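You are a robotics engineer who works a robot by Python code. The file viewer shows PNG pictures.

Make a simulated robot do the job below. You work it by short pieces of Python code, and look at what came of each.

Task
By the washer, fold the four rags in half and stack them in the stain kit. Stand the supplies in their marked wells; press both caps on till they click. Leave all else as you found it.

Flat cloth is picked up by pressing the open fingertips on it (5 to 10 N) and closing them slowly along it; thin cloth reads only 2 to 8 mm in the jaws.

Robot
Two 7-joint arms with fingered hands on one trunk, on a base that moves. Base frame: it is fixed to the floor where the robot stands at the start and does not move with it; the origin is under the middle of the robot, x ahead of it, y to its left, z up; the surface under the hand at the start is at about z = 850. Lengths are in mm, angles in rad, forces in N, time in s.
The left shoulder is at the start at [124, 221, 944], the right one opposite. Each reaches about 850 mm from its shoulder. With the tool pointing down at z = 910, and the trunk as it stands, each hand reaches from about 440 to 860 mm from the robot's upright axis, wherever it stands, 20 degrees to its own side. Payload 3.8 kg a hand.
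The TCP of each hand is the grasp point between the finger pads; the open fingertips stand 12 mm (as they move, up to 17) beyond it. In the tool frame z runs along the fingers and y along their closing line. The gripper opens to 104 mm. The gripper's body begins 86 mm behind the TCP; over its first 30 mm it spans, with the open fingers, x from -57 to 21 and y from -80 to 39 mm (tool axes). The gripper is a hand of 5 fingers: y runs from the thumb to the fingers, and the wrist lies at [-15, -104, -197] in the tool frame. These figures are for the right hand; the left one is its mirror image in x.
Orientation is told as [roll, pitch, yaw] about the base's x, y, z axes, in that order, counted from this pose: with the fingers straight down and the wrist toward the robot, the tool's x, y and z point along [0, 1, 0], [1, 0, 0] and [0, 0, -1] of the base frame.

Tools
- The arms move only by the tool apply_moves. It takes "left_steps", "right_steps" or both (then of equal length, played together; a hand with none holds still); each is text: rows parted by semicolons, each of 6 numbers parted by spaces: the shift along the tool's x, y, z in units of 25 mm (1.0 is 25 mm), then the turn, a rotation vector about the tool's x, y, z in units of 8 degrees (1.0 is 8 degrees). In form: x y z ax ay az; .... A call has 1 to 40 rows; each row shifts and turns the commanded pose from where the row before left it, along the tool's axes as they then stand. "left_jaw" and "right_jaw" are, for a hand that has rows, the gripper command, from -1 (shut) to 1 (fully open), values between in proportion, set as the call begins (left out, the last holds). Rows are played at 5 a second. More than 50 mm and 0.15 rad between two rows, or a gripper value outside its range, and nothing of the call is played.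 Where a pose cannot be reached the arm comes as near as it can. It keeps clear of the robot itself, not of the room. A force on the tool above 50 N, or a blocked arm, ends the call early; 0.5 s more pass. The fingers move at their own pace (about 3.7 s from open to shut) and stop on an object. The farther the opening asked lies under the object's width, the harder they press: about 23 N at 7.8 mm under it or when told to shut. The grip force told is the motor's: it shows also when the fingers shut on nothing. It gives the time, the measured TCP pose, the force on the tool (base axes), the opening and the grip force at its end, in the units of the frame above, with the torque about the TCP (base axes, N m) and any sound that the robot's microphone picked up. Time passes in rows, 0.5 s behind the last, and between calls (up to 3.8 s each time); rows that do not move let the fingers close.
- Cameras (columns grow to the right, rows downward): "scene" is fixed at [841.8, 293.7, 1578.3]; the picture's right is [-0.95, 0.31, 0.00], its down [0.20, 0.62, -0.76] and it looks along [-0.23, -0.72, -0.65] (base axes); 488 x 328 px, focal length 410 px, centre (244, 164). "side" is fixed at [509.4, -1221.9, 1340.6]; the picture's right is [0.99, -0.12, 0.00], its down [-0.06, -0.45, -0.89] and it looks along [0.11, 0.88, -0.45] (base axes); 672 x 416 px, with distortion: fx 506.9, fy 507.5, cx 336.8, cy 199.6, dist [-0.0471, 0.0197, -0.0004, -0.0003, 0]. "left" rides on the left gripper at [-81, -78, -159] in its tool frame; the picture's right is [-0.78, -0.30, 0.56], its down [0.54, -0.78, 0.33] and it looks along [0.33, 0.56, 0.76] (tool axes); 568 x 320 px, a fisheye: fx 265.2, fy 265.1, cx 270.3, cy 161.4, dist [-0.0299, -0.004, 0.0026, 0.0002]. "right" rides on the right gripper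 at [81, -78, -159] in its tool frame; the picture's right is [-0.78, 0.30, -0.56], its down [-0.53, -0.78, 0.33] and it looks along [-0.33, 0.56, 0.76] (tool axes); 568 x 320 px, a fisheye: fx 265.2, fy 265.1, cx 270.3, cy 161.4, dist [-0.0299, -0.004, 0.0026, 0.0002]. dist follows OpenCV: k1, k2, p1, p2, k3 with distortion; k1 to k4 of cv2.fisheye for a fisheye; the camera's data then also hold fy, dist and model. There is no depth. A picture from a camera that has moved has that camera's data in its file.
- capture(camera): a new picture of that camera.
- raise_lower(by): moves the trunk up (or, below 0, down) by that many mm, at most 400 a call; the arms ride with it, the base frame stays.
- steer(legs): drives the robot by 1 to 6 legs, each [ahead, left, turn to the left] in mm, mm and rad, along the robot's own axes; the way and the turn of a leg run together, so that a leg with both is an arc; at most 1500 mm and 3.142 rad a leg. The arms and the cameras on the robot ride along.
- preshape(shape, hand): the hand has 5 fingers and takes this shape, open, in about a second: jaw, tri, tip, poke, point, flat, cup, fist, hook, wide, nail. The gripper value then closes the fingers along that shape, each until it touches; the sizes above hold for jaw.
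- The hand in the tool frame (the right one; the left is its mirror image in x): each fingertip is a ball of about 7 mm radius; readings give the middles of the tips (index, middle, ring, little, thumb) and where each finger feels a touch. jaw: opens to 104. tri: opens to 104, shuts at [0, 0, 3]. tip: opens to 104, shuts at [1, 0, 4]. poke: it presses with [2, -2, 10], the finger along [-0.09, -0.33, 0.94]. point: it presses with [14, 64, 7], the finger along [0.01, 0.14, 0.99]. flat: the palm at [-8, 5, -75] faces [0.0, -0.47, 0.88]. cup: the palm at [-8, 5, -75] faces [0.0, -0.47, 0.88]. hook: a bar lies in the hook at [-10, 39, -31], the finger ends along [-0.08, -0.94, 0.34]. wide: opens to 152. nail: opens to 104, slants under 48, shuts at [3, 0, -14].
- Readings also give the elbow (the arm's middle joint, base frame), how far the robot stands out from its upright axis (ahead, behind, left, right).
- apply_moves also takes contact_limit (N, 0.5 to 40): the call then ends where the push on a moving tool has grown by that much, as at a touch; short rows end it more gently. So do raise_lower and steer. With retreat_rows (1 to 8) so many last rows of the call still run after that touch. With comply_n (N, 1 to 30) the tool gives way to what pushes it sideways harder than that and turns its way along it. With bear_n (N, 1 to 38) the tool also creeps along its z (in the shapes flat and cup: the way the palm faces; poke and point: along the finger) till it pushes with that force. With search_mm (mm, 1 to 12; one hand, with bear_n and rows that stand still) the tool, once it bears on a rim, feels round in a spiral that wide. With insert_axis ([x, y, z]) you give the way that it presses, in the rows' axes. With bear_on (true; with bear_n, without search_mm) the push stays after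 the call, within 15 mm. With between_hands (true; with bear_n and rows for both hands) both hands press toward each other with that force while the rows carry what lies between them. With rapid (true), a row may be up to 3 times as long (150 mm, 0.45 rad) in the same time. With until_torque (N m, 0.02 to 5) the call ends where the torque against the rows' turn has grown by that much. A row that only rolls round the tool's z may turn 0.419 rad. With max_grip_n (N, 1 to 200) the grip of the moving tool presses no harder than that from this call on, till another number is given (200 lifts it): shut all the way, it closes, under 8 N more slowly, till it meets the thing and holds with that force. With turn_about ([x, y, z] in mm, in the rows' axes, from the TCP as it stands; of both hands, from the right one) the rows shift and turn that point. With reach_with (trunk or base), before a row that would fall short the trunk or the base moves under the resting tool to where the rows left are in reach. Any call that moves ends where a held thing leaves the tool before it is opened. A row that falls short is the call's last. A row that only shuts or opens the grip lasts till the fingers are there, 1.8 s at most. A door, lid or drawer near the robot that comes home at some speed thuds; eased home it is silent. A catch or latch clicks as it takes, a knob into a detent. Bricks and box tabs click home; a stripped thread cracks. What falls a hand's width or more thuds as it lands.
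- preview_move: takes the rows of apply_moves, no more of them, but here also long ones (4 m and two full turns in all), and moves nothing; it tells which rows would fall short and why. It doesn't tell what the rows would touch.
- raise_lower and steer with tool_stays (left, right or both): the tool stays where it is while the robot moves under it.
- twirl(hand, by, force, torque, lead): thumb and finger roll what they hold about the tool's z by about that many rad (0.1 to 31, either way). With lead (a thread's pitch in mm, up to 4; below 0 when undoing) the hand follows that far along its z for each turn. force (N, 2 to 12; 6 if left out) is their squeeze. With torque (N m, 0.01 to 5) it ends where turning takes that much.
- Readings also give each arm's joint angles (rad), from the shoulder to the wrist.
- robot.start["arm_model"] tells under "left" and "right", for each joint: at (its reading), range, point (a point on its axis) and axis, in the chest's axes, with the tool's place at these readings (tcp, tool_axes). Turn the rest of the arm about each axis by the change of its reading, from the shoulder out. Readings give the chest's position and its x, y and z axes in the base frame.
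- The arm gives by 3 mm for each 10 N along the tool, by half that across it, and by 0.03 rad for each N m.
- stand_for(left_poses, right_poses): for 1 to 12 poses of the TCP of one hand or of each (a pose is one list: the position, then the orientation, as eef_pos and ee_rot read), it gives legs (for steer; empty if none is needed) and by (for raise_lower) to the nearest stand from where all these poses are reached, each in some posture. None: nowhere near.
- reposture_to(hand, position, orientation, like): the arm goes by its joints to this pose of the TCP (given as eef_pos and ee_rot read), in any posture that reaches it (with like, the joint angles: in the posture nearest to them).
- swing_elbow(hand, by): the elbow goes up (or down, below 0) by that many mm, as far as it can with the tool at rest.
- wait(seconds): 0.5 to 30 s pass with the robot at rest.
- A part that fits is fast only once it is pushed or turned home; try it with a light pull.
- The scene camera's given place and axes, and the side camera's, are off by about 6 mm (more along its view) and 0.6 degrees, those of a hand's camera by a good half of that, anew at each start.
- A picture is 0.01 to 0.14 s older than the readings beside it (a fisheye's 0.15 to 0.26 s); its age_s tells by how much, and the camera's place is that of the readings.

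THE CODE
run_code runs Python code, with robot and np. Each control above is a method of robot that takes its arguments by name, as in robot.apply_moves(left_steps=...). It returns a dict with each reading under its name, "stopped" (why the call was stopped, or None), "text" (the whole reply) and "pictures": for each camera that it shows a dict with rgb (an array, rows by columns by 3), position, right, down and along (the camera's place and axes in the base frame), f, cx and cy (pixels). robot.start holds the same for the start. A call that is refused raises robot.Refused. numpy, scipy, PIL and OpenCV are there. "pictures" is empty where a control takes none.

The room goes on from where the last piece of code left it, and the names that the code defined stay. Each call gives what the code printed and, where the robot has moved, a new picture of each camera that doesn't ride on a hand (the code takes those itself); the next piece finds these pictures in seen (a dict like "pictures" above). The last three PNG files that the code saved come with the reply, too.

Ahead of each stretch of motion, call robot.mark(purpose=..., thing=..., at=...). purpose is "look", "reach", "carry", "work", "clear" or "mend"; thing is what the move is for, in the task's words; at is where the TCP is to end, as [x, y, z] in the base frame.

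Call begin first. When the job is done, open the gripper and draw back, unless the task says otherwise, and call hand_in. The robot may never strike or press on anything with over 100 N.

Request:
begin()

```text
The code runs in /workdir/runs/start0.
time_s: 0.0
left_eef_pos: [493.9, -45.2, 1062.8]
left_ee_rot: [0.005, 0.002, -0.007]
left_force: [0.0, 0.0, 0.0]
left_torque: [0.0, 0.0, 0.0]
left_gripper_width: 103.8
left_grip_force: 0.0
left_shape: jaw
left_fingertips: [[-6.5, 57.4, 3.4], [10.1, 59.3, 3.9], [28.2, 59.9, 0.9], [43.1, 57.4, -19.0], [0.5, -58.5, 1.6]]
left_joint angles: [2.7, 0.271, -1.386, 1.557, 1.635, -1.775, 1.292]
left_elbow: [339.2, 271.1, 1138.1]
right_eef_pos: [365.2, -471.6, 1012.7]
right_ee_rot: [-0.002, 0.005, -0.002]
right_force: [0.0, 0.0, 0.0]
right_torque: [0.0, 0.0, 0.0]
right_gripper_width: 103.8
right_grip_force: 0.1
right_shape: jaw
right_fingertips: [[6.5, 58.3, 2.5], [-11.2, 58.8, 4.0], [-27.3, 58.5, -0.4], [-42.9, 56.7, -19.4], [-0.3, -59.1, 2.7]]
right_joint angles: [-0.944, 1.286, 2.306, 1.941, 1.799, -1.822, 0.159]
right_elbow: [59.9, -508.1, 950.9]
trunk travel left (down, up): [-56.0, 401.0]
robot x, y, heading: [-2.6, 1.0, -0.002]
stands out: [570.0, 320.0, 340.0, 570.0]
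chest position: [87.3, 0.0, 960.1]
chest axes: [[0.9146, 0.0001, -0.4044], [0.0, 1.0, 0.0001], [0.4044, -0.0001, 0.9146]]
at 0 s; pictures: scene, side
```

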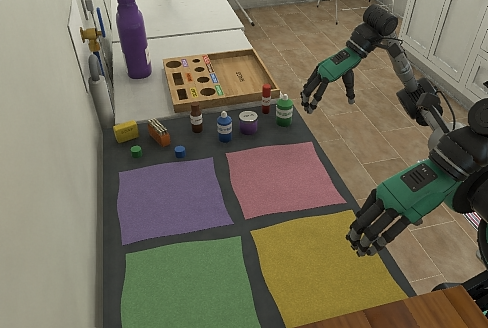

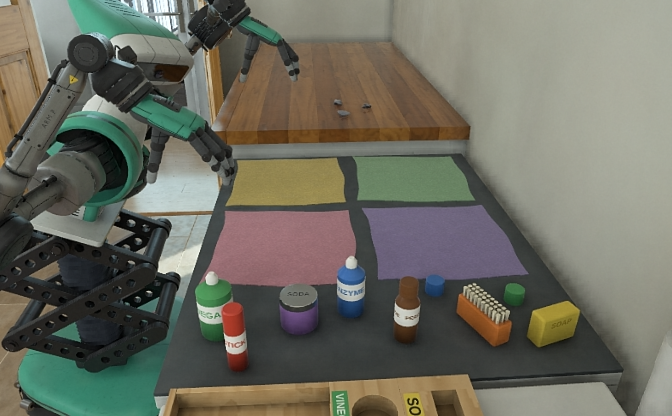

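```python
import cv2, json
from PIL import Image
print(robot.start.keys())
pics={}
for c in ['scene','side','left','right']:
    r=robot.capture(camera=c)
    p=r['pictures'][c]
    pics[c]=p
    print(c,{k:v for k,v in p.items() if k!='rgb'})
def save(name,rgb,s=1,box=None):
    im=Image.fromarray(np.asarray(rgb).astype(np.uint8))
    if box: im=im.crop(box)
    im=im.resize((int(im.width*s),int(im.height*s)),Image.BICUBIC)
    im.save(name)
save('scene.png',pics['scene']['rgb'],3)
save('side.png',pics['side']['rgb'],2)
save('hands.png',np.vstack([pics['left']['rgb'],pics['right']['rgb']]),2)
print(json.dumps(robot.start['arm_model'],default=str))
```

```text
dict_keys(['stopped', 'text', 'time_s', 'left_eef_pos', 'left_ee_rot', 'left_force', 'left_torque', 'left_gripper_width', 'left_grip_force', 'left_shape', 'left_fingertips', 'left_joint angles', 'left_elbow', 'right_eef_pos', 'right_ee_rot', 'right_force', 'right_torque', 'right_gripper_width', 'right_grip_force', 'right_shape', 'right_fingertips', 'right_joint angles', 'right_elbow', 'trunk travel left (down, up)', 'robot x, y, heading', 'stands out', 'chest position', 'chest axes', 'pictures', 'arm_model'])
scene {'position': array([ 841.8,  293.7, 1578.3]), 'right': array([-0.9507,  0.3103,  0.    ]), 'down': array([ 0.2029,  0.6218, -0.7564]), 'along': array([-0.2347, -0.7191, -0.6541]), 'f': 410.2, 'cx': 244.0, 'cy': 164.0, 'age_s': 0.02}
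side {'position': array([  509.4, -1221.9,  1340.6]), 'right': array([ 0.9924, -0.1233,  0.    ]), 'down': array([-0.0558, -0.4493, -0.8916]), 'along': array([ 0.11  ,  0.8848, -0.4527]), 'f': 506.9, 'cx': 336.8, 'cy': 199.6, 'fy': 507.5, 'dist': array([-0.0471,  0.0197, -0.0004, -0.0003,  0.    ]), 'model': 'radial', 'age_s': 0.028}
left {'position': array([ 415.8, -127.7, 1221.5]), 'right': array([-0.303 , -0.7706, -0.5608]), 'down': array([-0.7738,  0.5424, -0.3272]), 'along': array([ 0.5563,  0.3348, -0.7605]), 'f': 265.2, 'cx': 270.3, 'cy': 161.4, 'fy': 265.1, 'dist': array([-0.0299, -0.004 ,  0.0026,  0.0002]), 'model': 'fisheye', 'age_s': 0.237}
right {'position': array([ 286.8, -390.9, 1173.1]), 'right': array([ 0.2973, -0.7766,  0.5556]), 'down': array([-0.7795, -0.5334, -0.3285]), 'along': array([ 0.5514, -0.3354, -0.7638]), 'f': 265.2, 'cx': 270.3, 'cy': 161.4, 'fy': 265.1, 'dist': array([-0.0299, -0.004 ,  0.0026,  0.0002]), 'model': 'fisheye', 'age_s': 0.234}
{"left": {"at": [2.69985, 0.26983, -1.38632, 1.55666, 1.6359, -1.77413, 1.29067], "range": [[-1.15192, 2.96706], [-0.40143, 2.56563], [-2.56563, 2.56563], [0.03491, 2.51327], [-2.86234, 2.86234], [-2.00713, 2.00713], [-3.00197, 3.00197]], "point": [[39.6, 152.2, 0.1], [39.6, 221.2, 0.1], [75.7, 244.6, 76.5], [158.3, 271.0, 263.9], [165.4, 180.3, 324.0], [154.7, -30.2, 397.0], [202.7, -30.2, 370.1]], "axis": [[0.0, -1.0, 0.0001], [-0.9042, 0.0001, 0.4272], [-0.4117, -0.2666, -0.8714], [0.9097, -0.1768, -0.3757], [0.0481, 0.9436, -0.3276], [-0.4708, -0.2678, -0.8406], [-0.8725, 0.0, 0.4886]], "slides": [false, false, false, false, false, false, false], "tcp": [329.7, -44.8, 258.4], "tool_axes": [[0.0044, 1.0, 0.0078], [0.9153, -0.0072, 0.4027], [0.4028, 0.0053, -0.9153]]}, "right": {"at": [-0.94405, 1.28648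, 2.30523, 1.94028, 1.79978, -1.82212, 0.15813], "range": [[-1.15192, 2.96706], [-0.40143, 2.56563], [-2.56563, 2.56563], [0.03491, 2.51327], [-2.86234, 2.86234], [-2.00713, 2.00713], [-3.00197, 3.00197]], "point": [[39.6, -152.0, 0.2], [39.6, -221.0, 0.2], [19.7, -305.1, -14.2], [-21.3, -507.4, -19.5], [0.9, -520.1, 86.5], [57.4, -486.1, 299.6], [105.3, -486.2, 272.6]], "axis": [[0.0, -1.0, 0.0001], [-0.5868, 0.0001, 0.8097], [-0.2272, -0.9598, -0.1645], [-0.9564, 0.1881, 0.2235], [0.2533, 0.1525, 0.9553], [0.0752, -0.9876, 0.1378], [0.8712, -0.0021, -0.4909]], "slides": [false, false, false, false, false, false, false], "tcp": [232.1, -471.6, 160.6], "tool_axes": [[0.0021, 1.0, -0.0006], [0.9164, -0.0017, 0.4004], [0.4004, -0.0014, -0.9164]]}}
at 0 s; pictures: scene.png, side.png, hands.png
```

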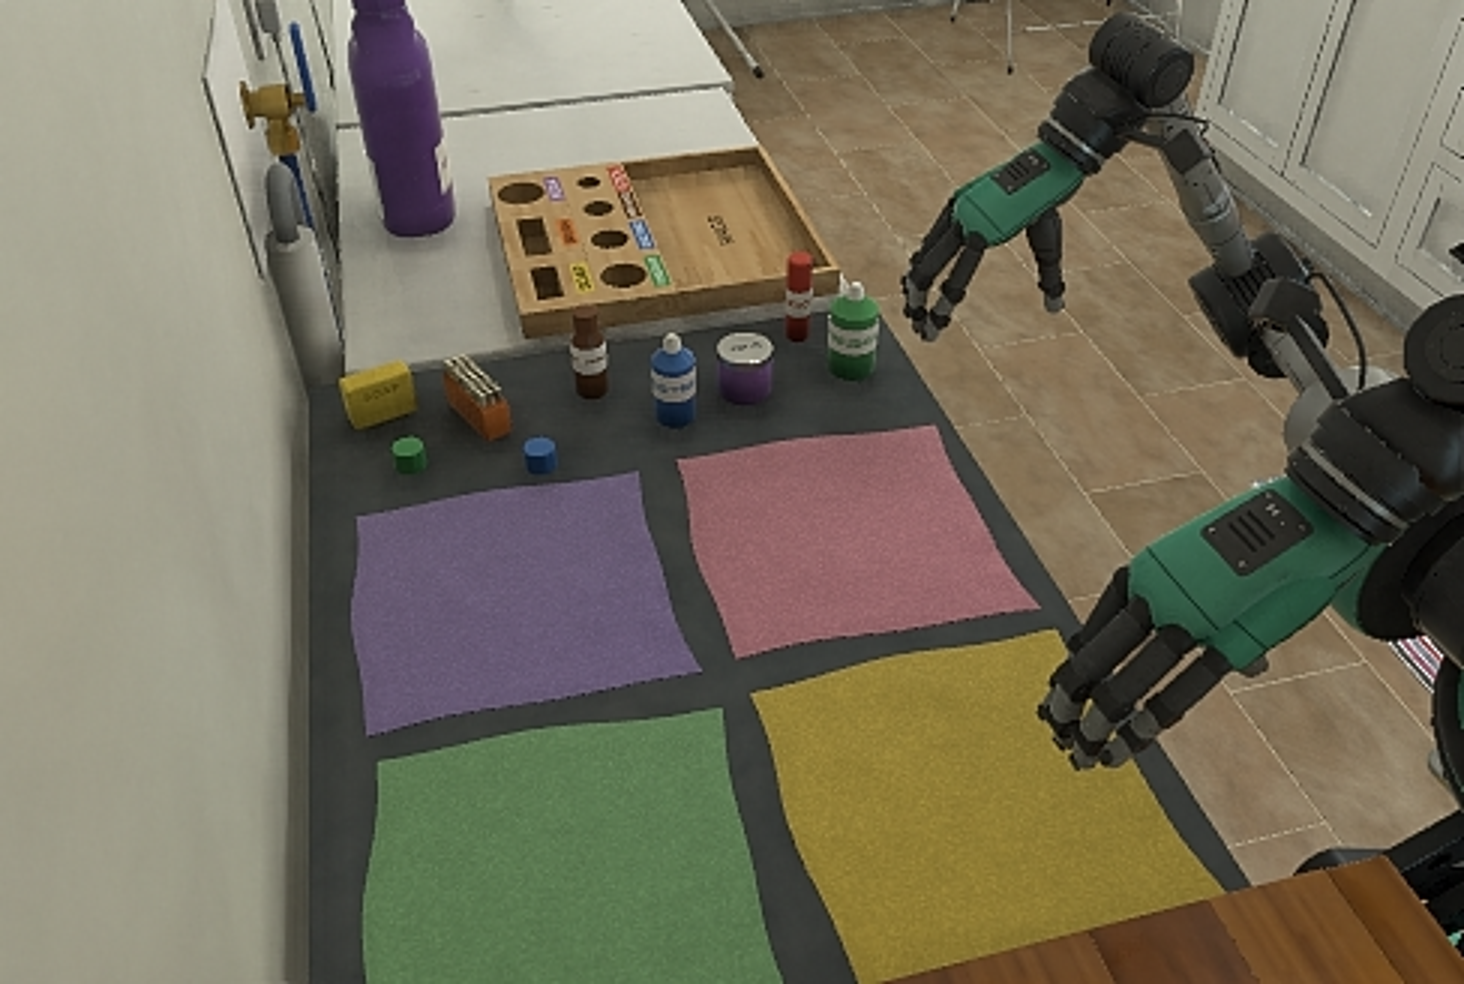

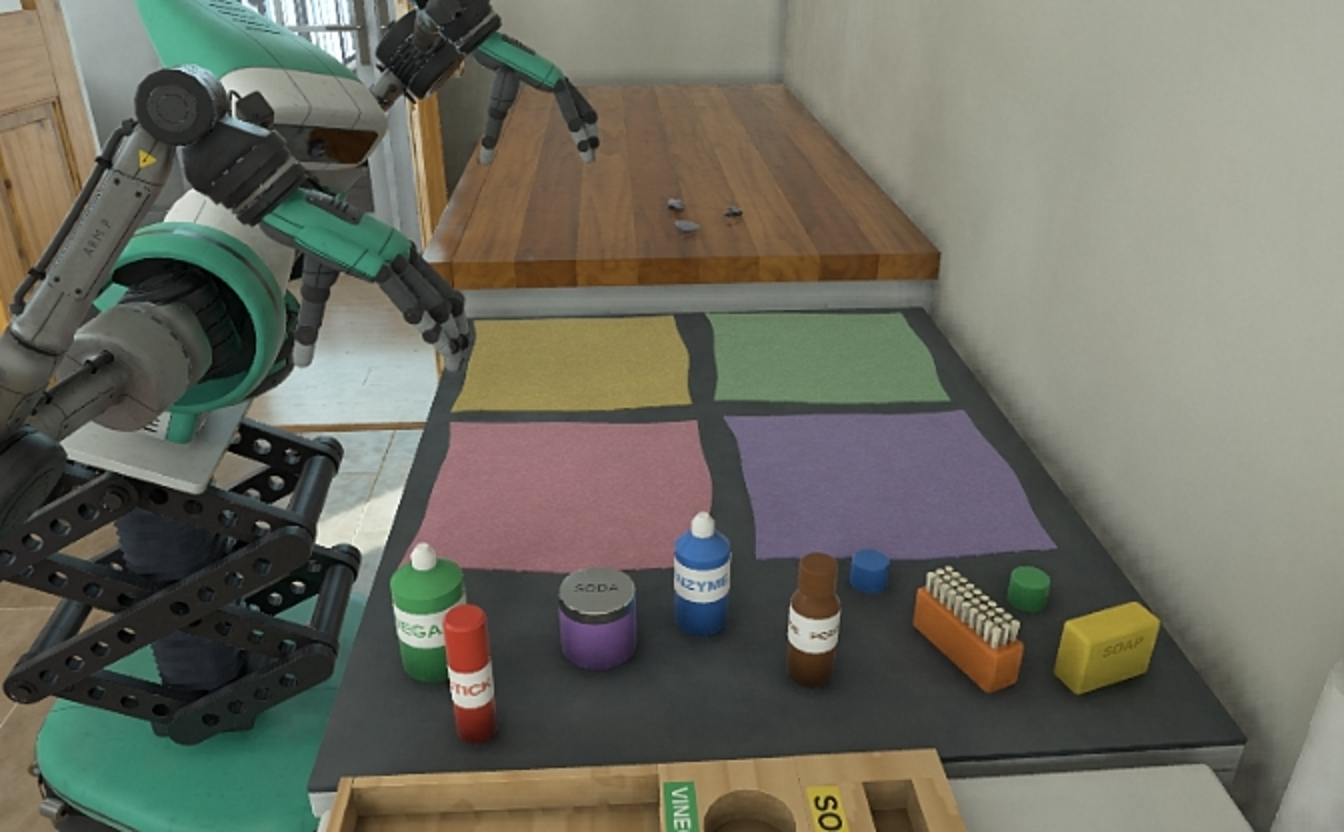

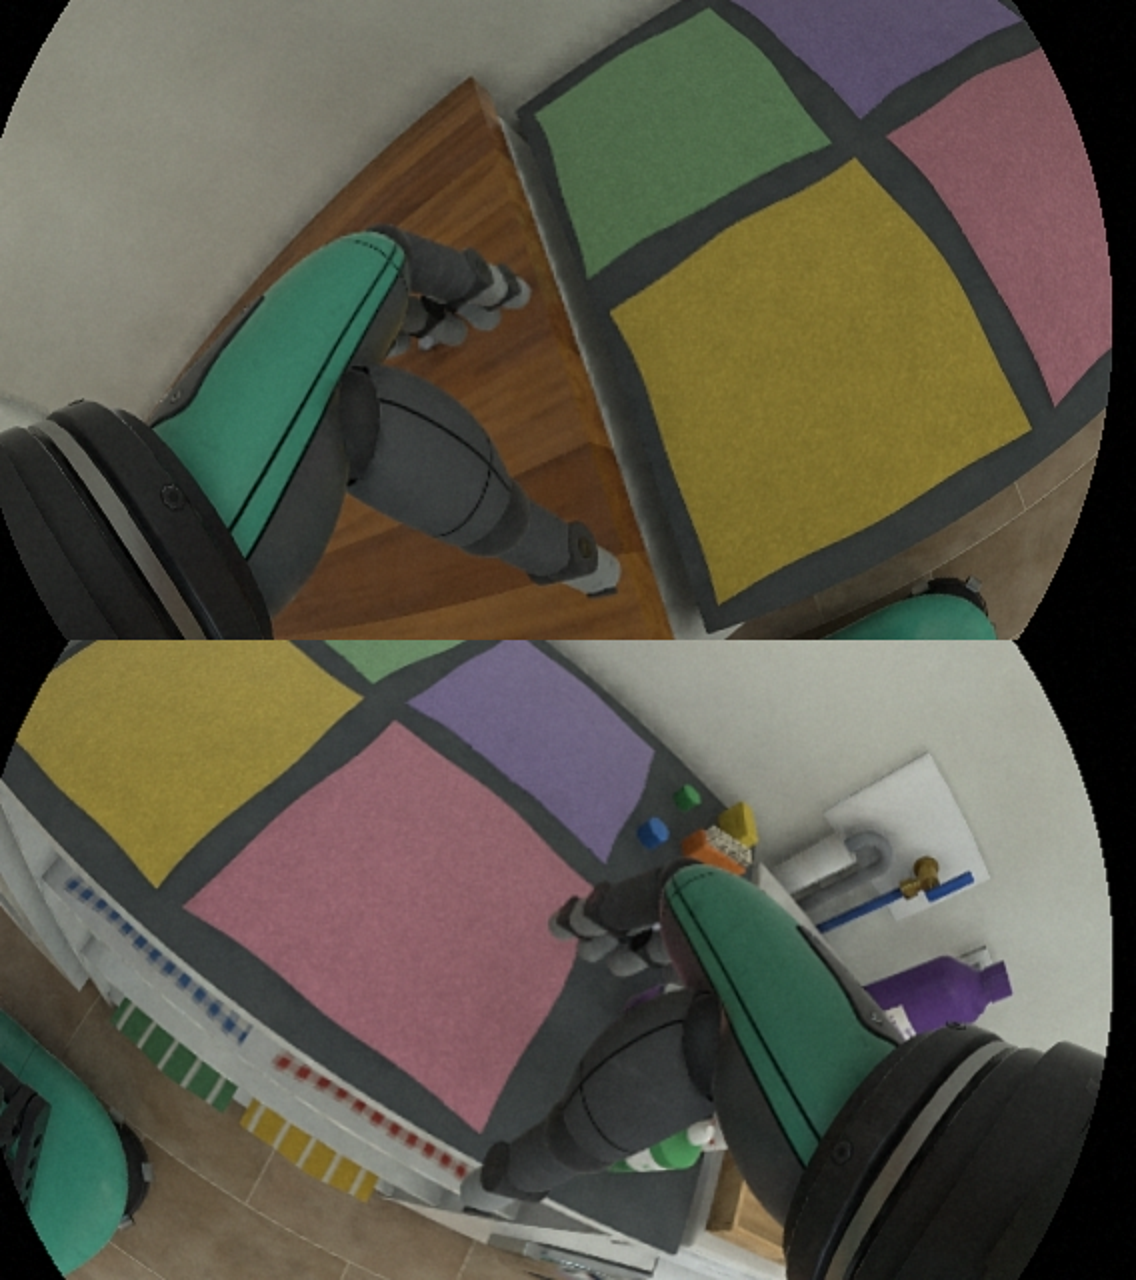

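```python
lib = r'''
import numpy as np, cv2
from PIL import Image, ImageDraw
from scipy.spatial.transform import Rotation as Rot
def save(name,rgb,s=1,box=None,grid=None):
    im=Image.fromarray(np.asarray(rgb).astype(np.uint8))
    if box is None: box=(0,0,im.width,im.height)
    im=im.crop(box)
    im=im.resize((int(im.width*s),int(im.height*s)),Image.BICUBIC)
    if grid:
        d=ImageDraw.Draw(im)
        for u in range((box[0]//grid+1)*grid,box[2],grid):
            x=(u-box[0]+0.5)*s; d.line([(x,0),(x,8)],fill=(255,255,0)); d.text((x+2,8),str(u),fill=(255,255,0))
        for v in range((box[1]//grid+1)*grid,box[3],grid):
            y=(v-box[1]+0.5)*s; d.line([(0,y),(8,y)],fill=(255,255,0)); d.text((10,y-5),str(v),fill=(255,255,0))
    if name: im.save(name)
    return im
def camR(p): return np.array([p['right'],p['down'],p['along']],float).T
def Kd(p):
    K=np.array([[p['f'],0,p['cx']],[0,p.get('fy',p['f']),p['cy']],[0,0,1.]])
    return K,np.array(p.get('dist',np.zeros(5)),float)
def ray(p,uv):
    K,d=Kd(p); uv=np.array(uv,float).reshape(-1,1,2)
    if p.get('model')=='fisheye': n=cv2.fisheye.undistortPoints(uv,K,d)
    else: n=cv2.undistortPoints(uv,K,d)
    n=n.reshape(-1,2); v=np.c_[n,np.ones(len(n))]@camR(p).T
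    v/=np.linalg.norm(v,axis=1)[:,None]
    return v
def onz(p,uv,z):
    v=ray(p,uv); o=np.array(p['position'],float)
    t=(z-o[2])/v[:,2]; r=o+v*t[:,None]
    return r[0] if np.ndim(uv)==1 else r
def proj(p,X):
    X0=np.array(X,float); X=X0.reshape(-1,3); c=(X-np.array(p['position']))@camR(p)
    K,d=Kd(p)
    if p.get('model')=='fisheye':
        r=np.hypot(c[:,0],c[:,1]); th=np.arctan2(r,c[:,2])
        td=th*(1+d[0]*th**2+d[1]*th**4+d[2]*th**6+d[3]*th**8)
        uv=np.c_[K[0,0]*td*c[:,0]/(r+1e-12)+K[0,2],K[1,1]*td*c[:,1]/(r+1e-12)+K[1,2]]
    else:
        uv=cv2.projectPoints(c,np.zeros(3),np.zeros(3),K,d)[0].reshape(-1,2)
    return uv[0] if X0.ndim==1 else uv
def tri(obs):
    A=np.zeros((3,3)); b=np.zeros(3)
    for p,uv in obs:
        v=ray(p,uv)[0]; M=np.eye(3)-np.outer(v,v); A+=M; b+=M@np.array(p['position'])
    X=np.linalg.solve(A,b)
    return X,[np.round(proj(p,X)-np.array(uv),1) for p,uv in obs]
def ortho(p,z,x0,x1,y0,y1,s=2,name=None,grid=50):
    # top view: image right = -y, image up = +x
    ys=np.arange(y1,y0,-1/s); xs=np.arange(x1,x0,-1/s)
    Y,X=np.meshgrid(ys,xs)
    uv=proj(p,np.c_[X.ravel(),Y.ravel(),np.full(X.size,z)]).reshape(X.shape+(2,)).astype(np.float32)
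    im=cv2.remap(np.asarray(p['rgb']).astype(np.uint8),uv[...,0],uv[...,1],cv2.INTER_CUBIC)
    if grid:
        I=Image.fromarray(im); d=ImageDraw.Draw(I)
        for x in np.arange(np.ceil(x0/grid)*grid,x1,grid):
            d.text((2,(x1-x)*s-5),str(int(x)),fill=(255,255,0))
            for y in np.arange(np.ceil(y0/grid)*grid,y1,grid):
                u,v=(y1-y)*s,(x1-x)*s
                d.line([(u-3,v),(u+3,v)],fill=(0,255,255)); d.line([(u,v-3),(u,v+3)],fill=(0,255,255))
        for y in np.arange(np.ceil(y0/grid)*grid,y1,grid):
            d.text(((y1-y)*s-10,2),str(int(y)),fill=(255,255,0))
        im=np.array(I)
    if name: Image.fromarray(im).save(name)
    return im
'''
open('lib.py','w').write(lib); exec(lib)
np.set_printoptions(precision=1,suppress=True,linewidth=160)
# average several pictures to lower the grain
def cap(c,n=1):
    ps=[robot.capture(camera=c)['pictures'][c] for i in range(n)]
    p=dict(ps[-1]); p['rgb']=np.mean([q['rgb'].astype(float) for q in ps],0).round().astype(np.uint8)
    return p
P0={c:cap(c,8) for c in ['scene','side','left','right']}
save('a.png',P0['scene']['rgb'],8,(150,35,300,125),10)
save('b.png',P0['scene']['rgb'],7,(105,75,305,170),10)
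save('c.png',P0['side']['rgb'],3.2,(150,240,640,416),20)
```

```text
at 0 s; pictures: a.png, b.png, c.png
```

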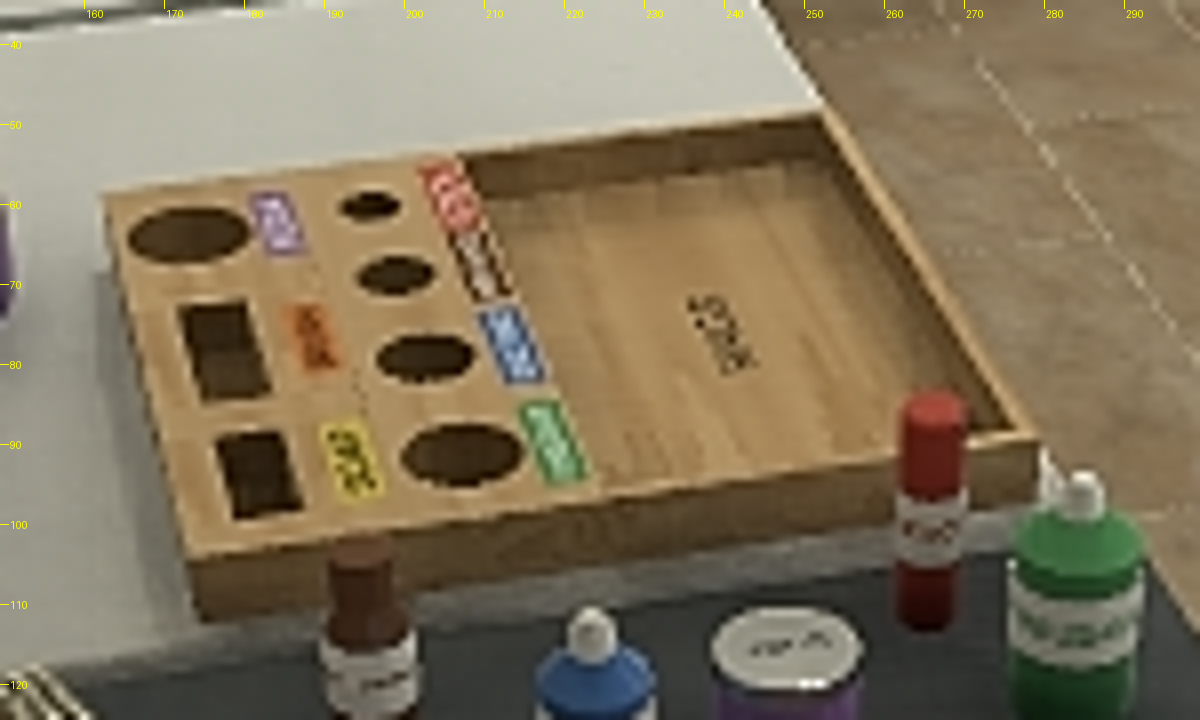

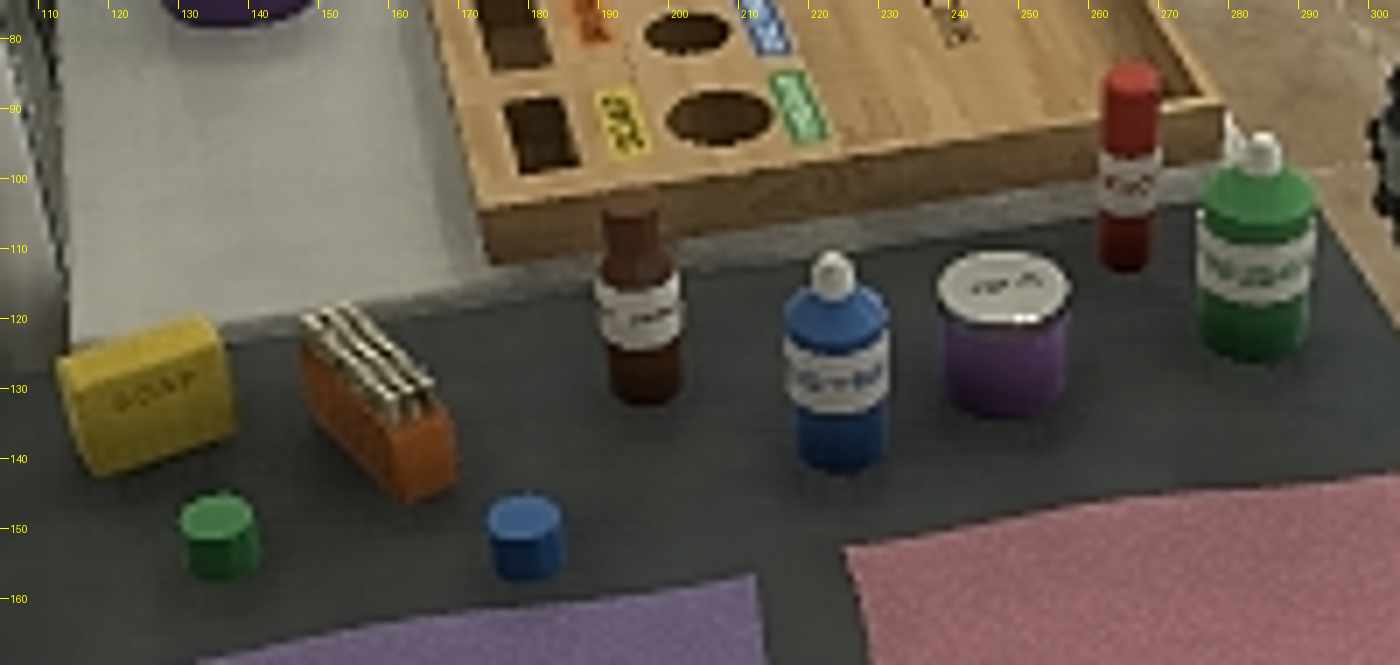

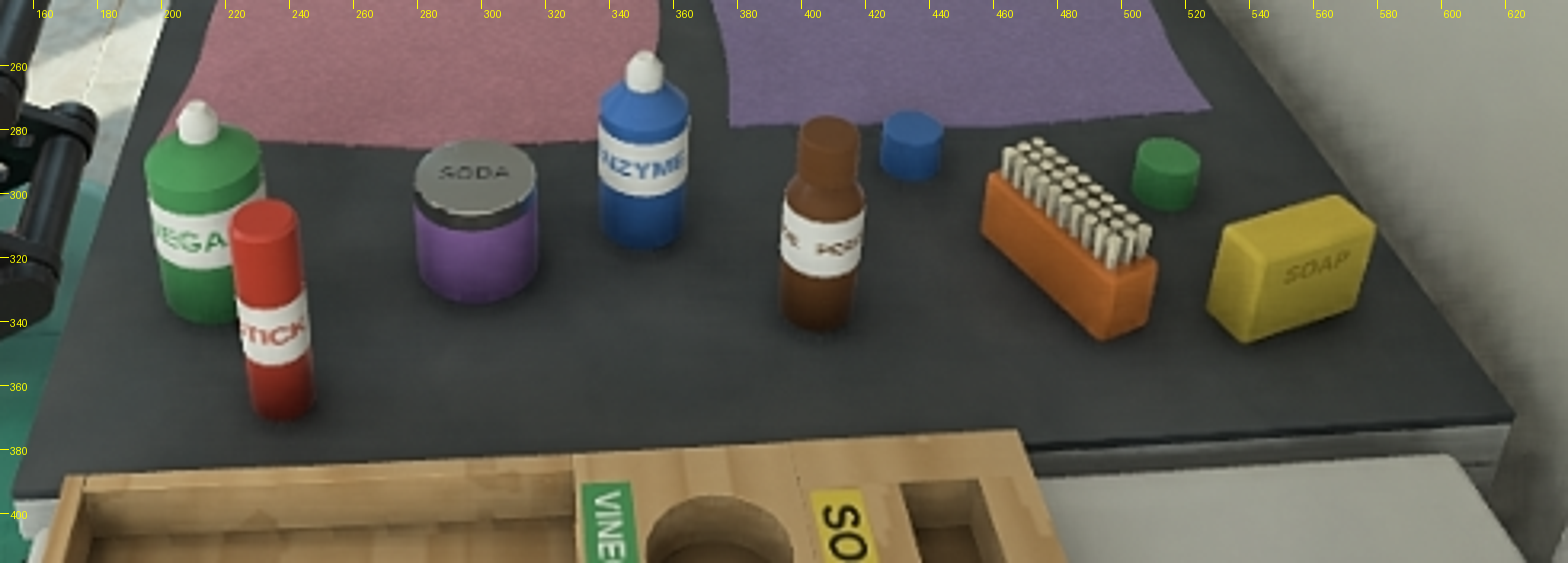

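```python
a=ortho(P0['scene'],850,300,1000,-1050,50,1.3,'a.png')
a=ortho(P0['side'],850,300,1000,-1050,50,1.3,'b.png')
a=ortho(P0['right'],850,300,1000,-1050,50,1.3,'c.png')
```

```text
at 0 s; pictures: a.png, b.png, c.png
```

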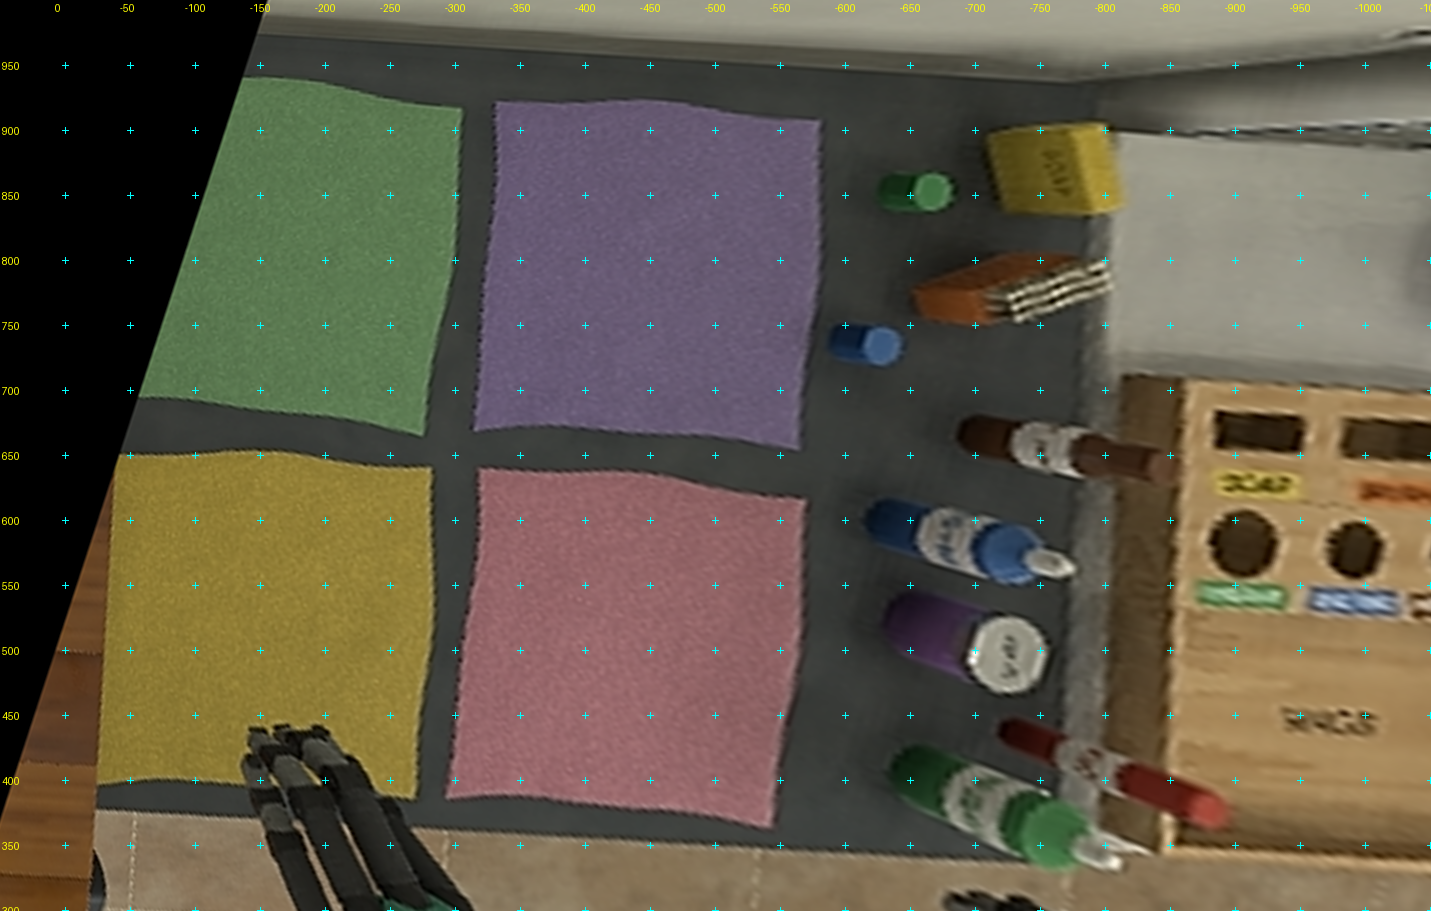

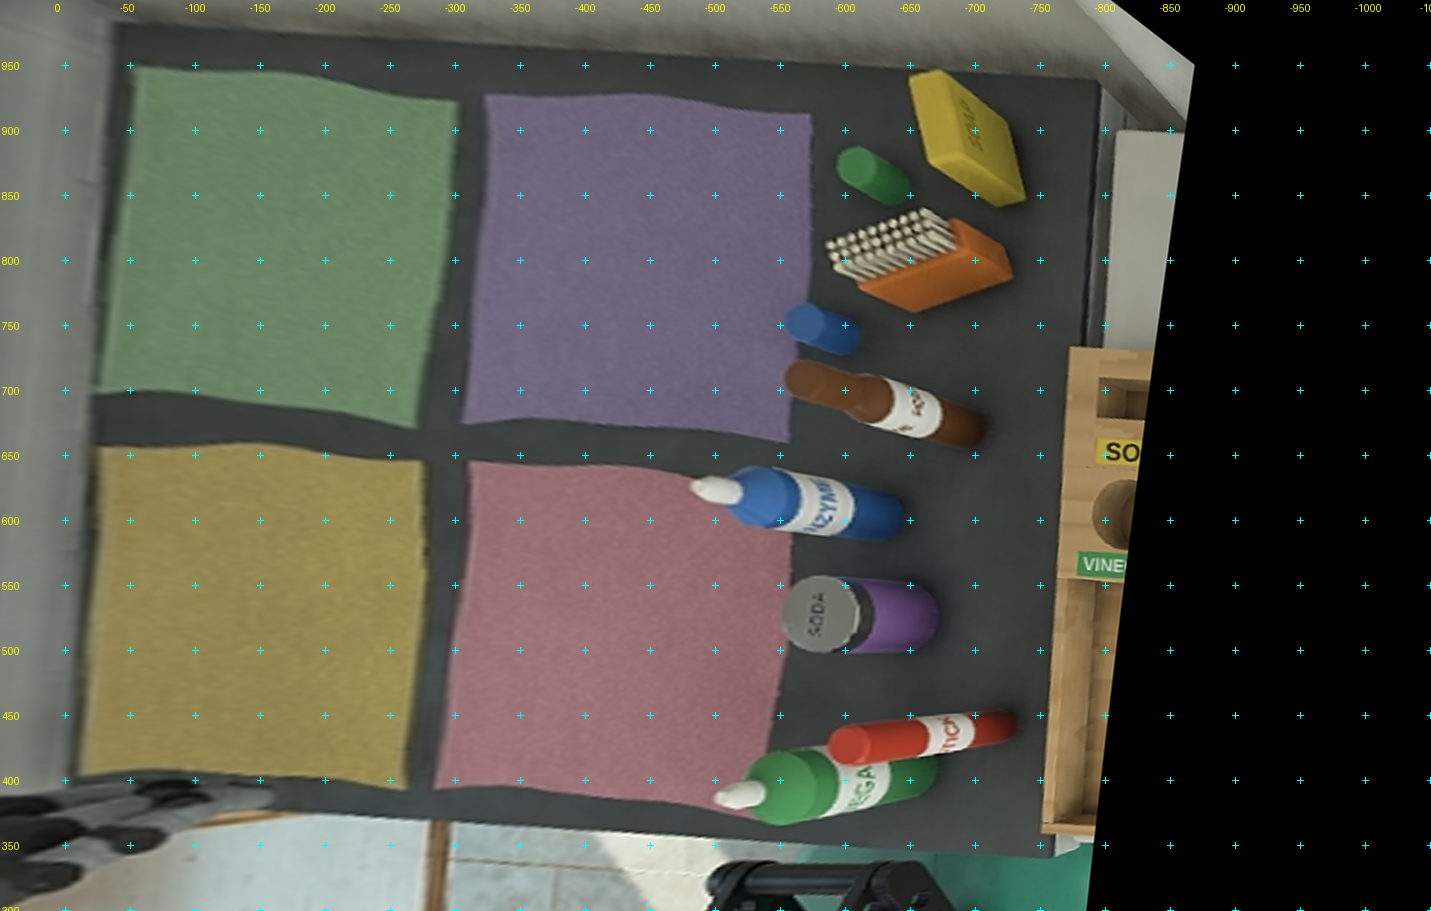

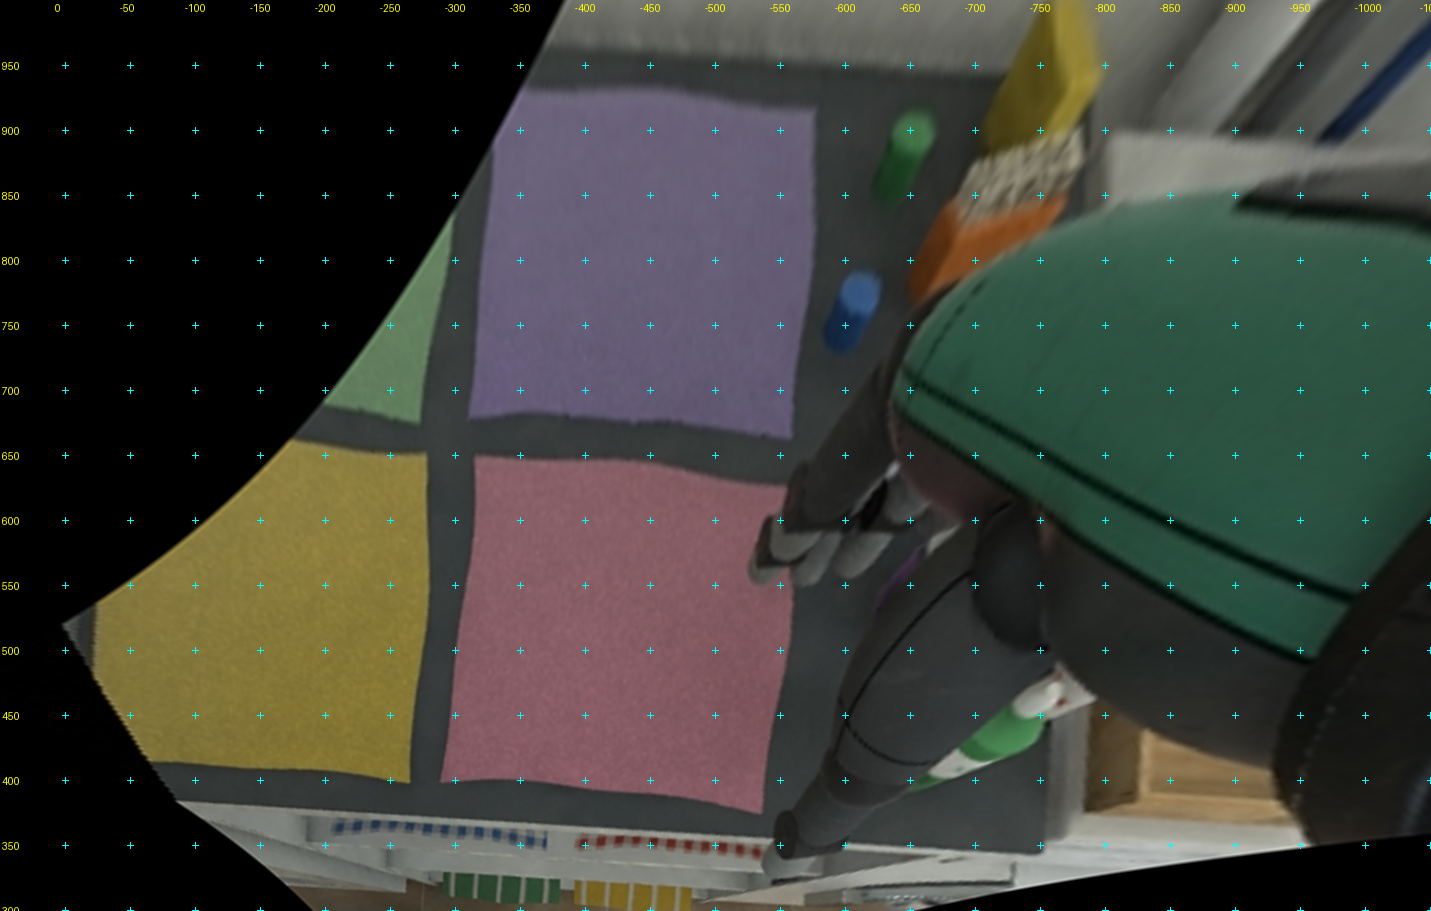

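```python
S,D,L,Rr=P0['scene'],P0['side'],P0['left'],P0['right']
def px(box,s,x,y): return (box[0]+x/s-0.5,box[1]+y/s-0.5)
A=lambda x,y: px((150,35),8,x,y)
B=lambda x,y: px((105,75),7,x,y)
C=lambda x,y: px((150,240),3.2,x,y)
pts={
'kit near-left far top':(A(190,556),C(1018,430)),
'kit near robot top':(A(1040,436),C(66,476)),
'enz tip':(B(832,256),C(646,55)),
'vin tip':(B(1263,136),C(197,104)),
'stick top':(B(1132,77),C(264,220)),
'soda top':(B(1004,285),C(475,177)),
'perox top':(B(632,203),C(829,134)),
'bluecap top':(B(524,516),C(912,131)),
'greencap top':(B(218,516),C(1167,158)),
}
for k,(a,b) in pts.items(): print(k,tri([(S,a),(D,b)]))
for z in (850,870,880,890):
    print(z,[onz(S,A(*q),z) for q in [(190,556),(1040,436),(822,110),(103,192)]])
ortho(S,880,300,800,-1150,-700,2.2,'a.png')
ortho(L,850,300,1000,-650,150,1.3,'b.png')
save('c.png',D['rgb'],5,(180,100,500,230),10)
```

```text
kit near-left far top (array([ 715.6, -806.4,  886.7]), [array([-0.6, -0.1]), array([-1.5,  0.1])])
kit near robot top (array([ 369.2, -785.4,  887.2]), [array([-0.4,  0.2]), array([-1.3, -0.5])])
enz tip (array([ 601.9, -630.6,  947.2]), [array([-0.6,  0.1]), array([-1.1, -0.2])])
vin tip (array([ 410.4, -651.7,  952.9]), [array([-0.7,  0.3]), array([-1.5, -0.6])])
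stick top (array([ 441.3, -723.5,  946.9]), [array([-0.7,  0.3]), array([-1.7, -0.5])])
soda top (array([ 523.7, -650.7,  903.8]), [array([-0.7,  0.2]), array([-1.5, -0.3])])
perox top (array([ 667.8, -695.8,  945.7]), [array([-0.6, -0. ]), array([-1.2, -0. ])])
bluecap top (array([ 738.4, -601.2,  872.5]), [array([-0.5, -0. ]), array([-0.8,  0. ])])
greencap top (array([ 852.7, -638.6,  872.7]), [array([-0.5, -0.1]), array([-0.8,  0.1])])
850 [array([ 707.2, -863.6,  850. ]), array([ 341.9, -844.3,  850. ]), array([  327.7, -1174.5,   850. ]), array([  687. , -1197.2,   850. ])]
870 [array([ 710.9, -831.8,  870. ]), array([ 355.6, -813. ,  870. ]), array([  341.8, -1134.2,   870. ]), array([  691.2, -1156.3,   870. ])]
880 [array([ 712.8, -815.9,  880. ]), array([ 362.4, -797.4,  880. ]), array([  348.8, -1114. ,   880. ]), array([  693.3, -1135.8,   880. ])]
890 [array([ 714.6, -800. ,  890. ]), array([ 369.3, -781.8,  890. ]), array([  355.9, -1093.8,   890. ]), array([  695.5, -1115.3,   890. ])]
at 0 s; pictures: a.png, b.png, c.png
```

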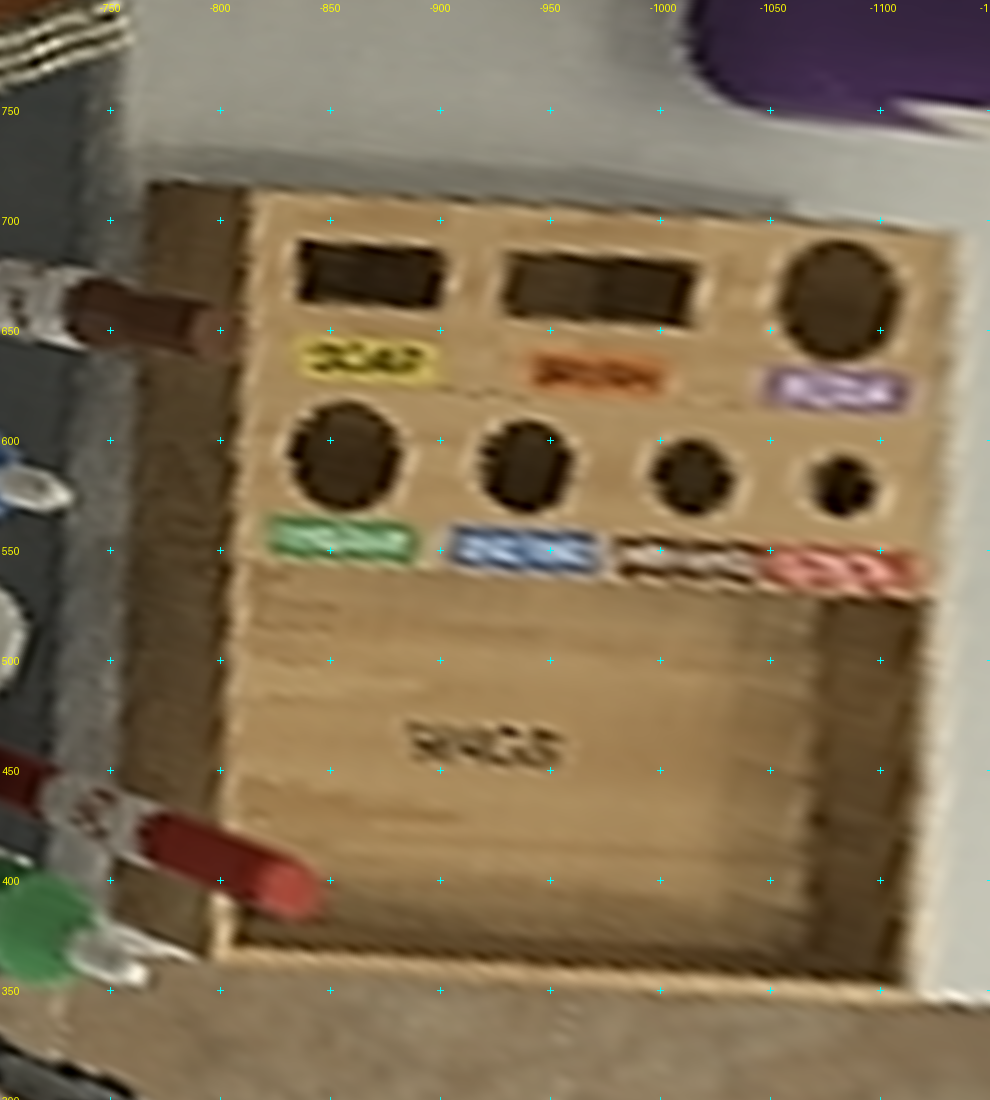

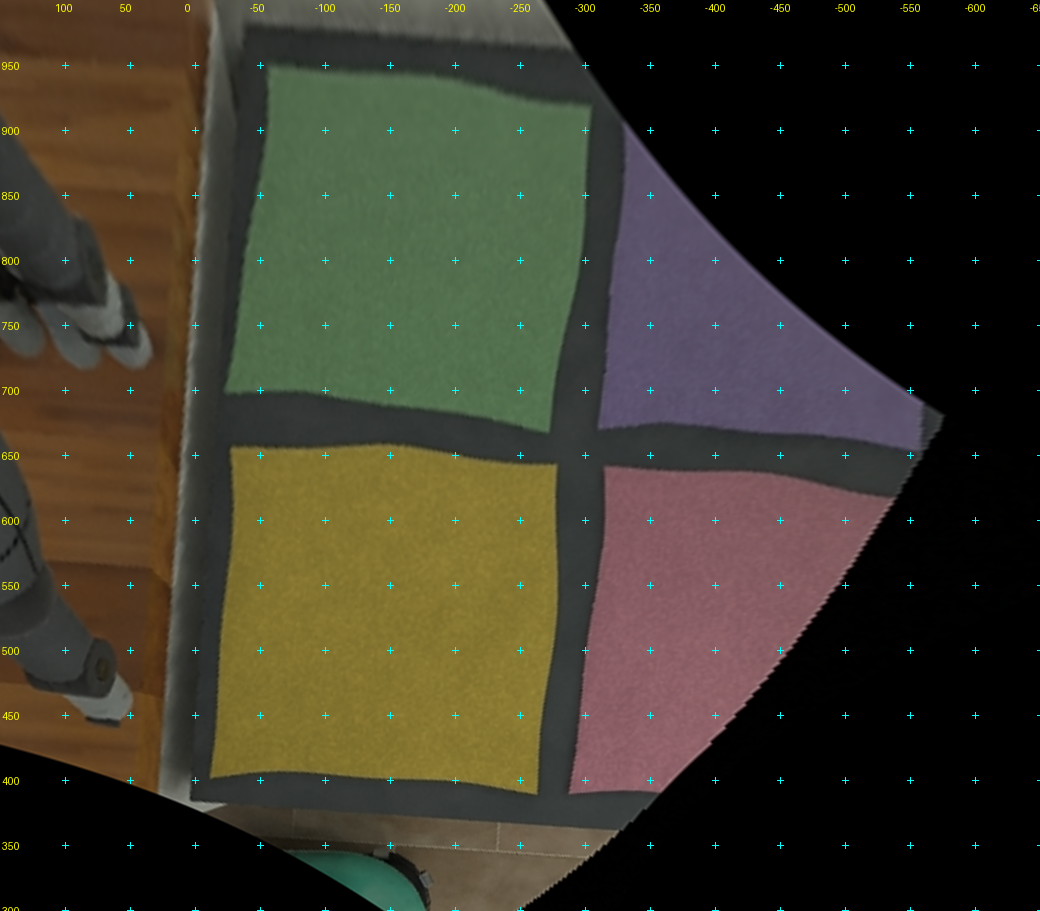

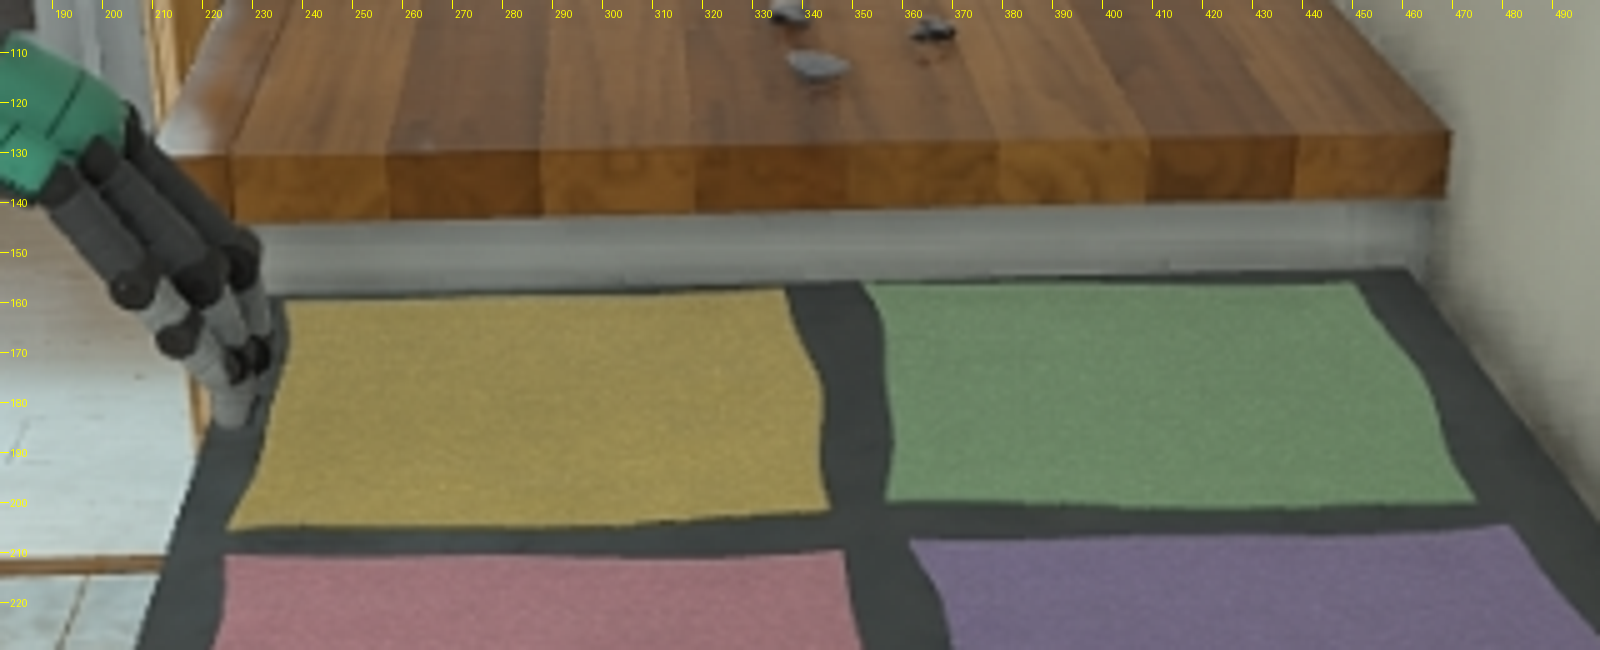

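```python
from scipy.optimize import least_squares
from scipy.spatial import cKDTree
from scipy import ndimage as ndi
seeds={'yellow':(520,-145),'green':(810,-165),'pink':(505,-430),'purple':(790,-445)}
def rag_contour(p,seed,z=851,U=4,rad=215):
    img=cv2.GaussianBlur(p['rgb'].astype(np.float32),(0,0),0.5)
    u=proj(p,[seed[0],seed[1],z]); 
    H,W=img.shape[:2]
    uu=np.clip(np.round(u).astype(int),[3,3],[W-4,H-4])
    col=img[uu[1]-3:uu[1]+4,uu[0]-3:uu[0]+4].reshape(-1,3).mean(0)
    big=cv2.resize(img,None,fx=U,fy=U,interpolation=cv2.INTER_CUBIC)
    ch=col-col.mean(); n=np.linalg.norm(ch); ch/=n
    c=big-big.mean(2,keepdims=True)
    s=(c@ch)/n; off=np.linalg.norm(c-(c@ch)[...,None]*ch,axis=2)/n
    m=((s>0.45)&(off<0.35)).astype(np.uint8)
    lab,k=ndi.label(m); m=ndi.binary_fill_holes(lab==lab[uu[1]*U,uu[0]*U]).astype(np.uint8)
    cs,_=cv2.findContours(m,cv2.RETR_EXTERNAL,cv2.CHAIN_APPROX_NONE)
    c=max(cs,key=len).reshape(-1,2).astype(float)
    c=(c+0.5)/U-0.5
    ok=(c[:,0]>2)&(c[:,1]>2)&(c[:,0]<W-3)&(c[:,1]<H-3)
    return c[ok]
cont={}
for cn,p in P0.items():
    for r,s in seeds.items():
        s2=s
        if cn=='right' and r=='green': s2=(710,-260)
        if cn=='left' and r=='purple': s2=(710,-360)
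        if cn=='scene' and r=='yellow': s2=(570,-200)
        cont[cn,r]=rag_contour(p,s2)
im=Image.new('RGB',(1400,1400)); d=ImageDraw.Draw(im)
cols=dict(scene=(255,0,0),side=(0,255,0),left=(80,80,255),right=(255,255,0))
for (cn,r),c in cont.items():
    X=onz(P0[cn],c,851)
    for x in X: d.point(((50-x[1])*2,(1020-x[0])*2),fill=cols[cn])
im.save('a.png')
save('b.png',P0['left']['rgb'],3,(150,0,568,320),20)
save('c.png',S['rgb'],4,(260,0,488,328),20)
```

```text
at 0 s; pictures: a.png, b.png, c.png
```

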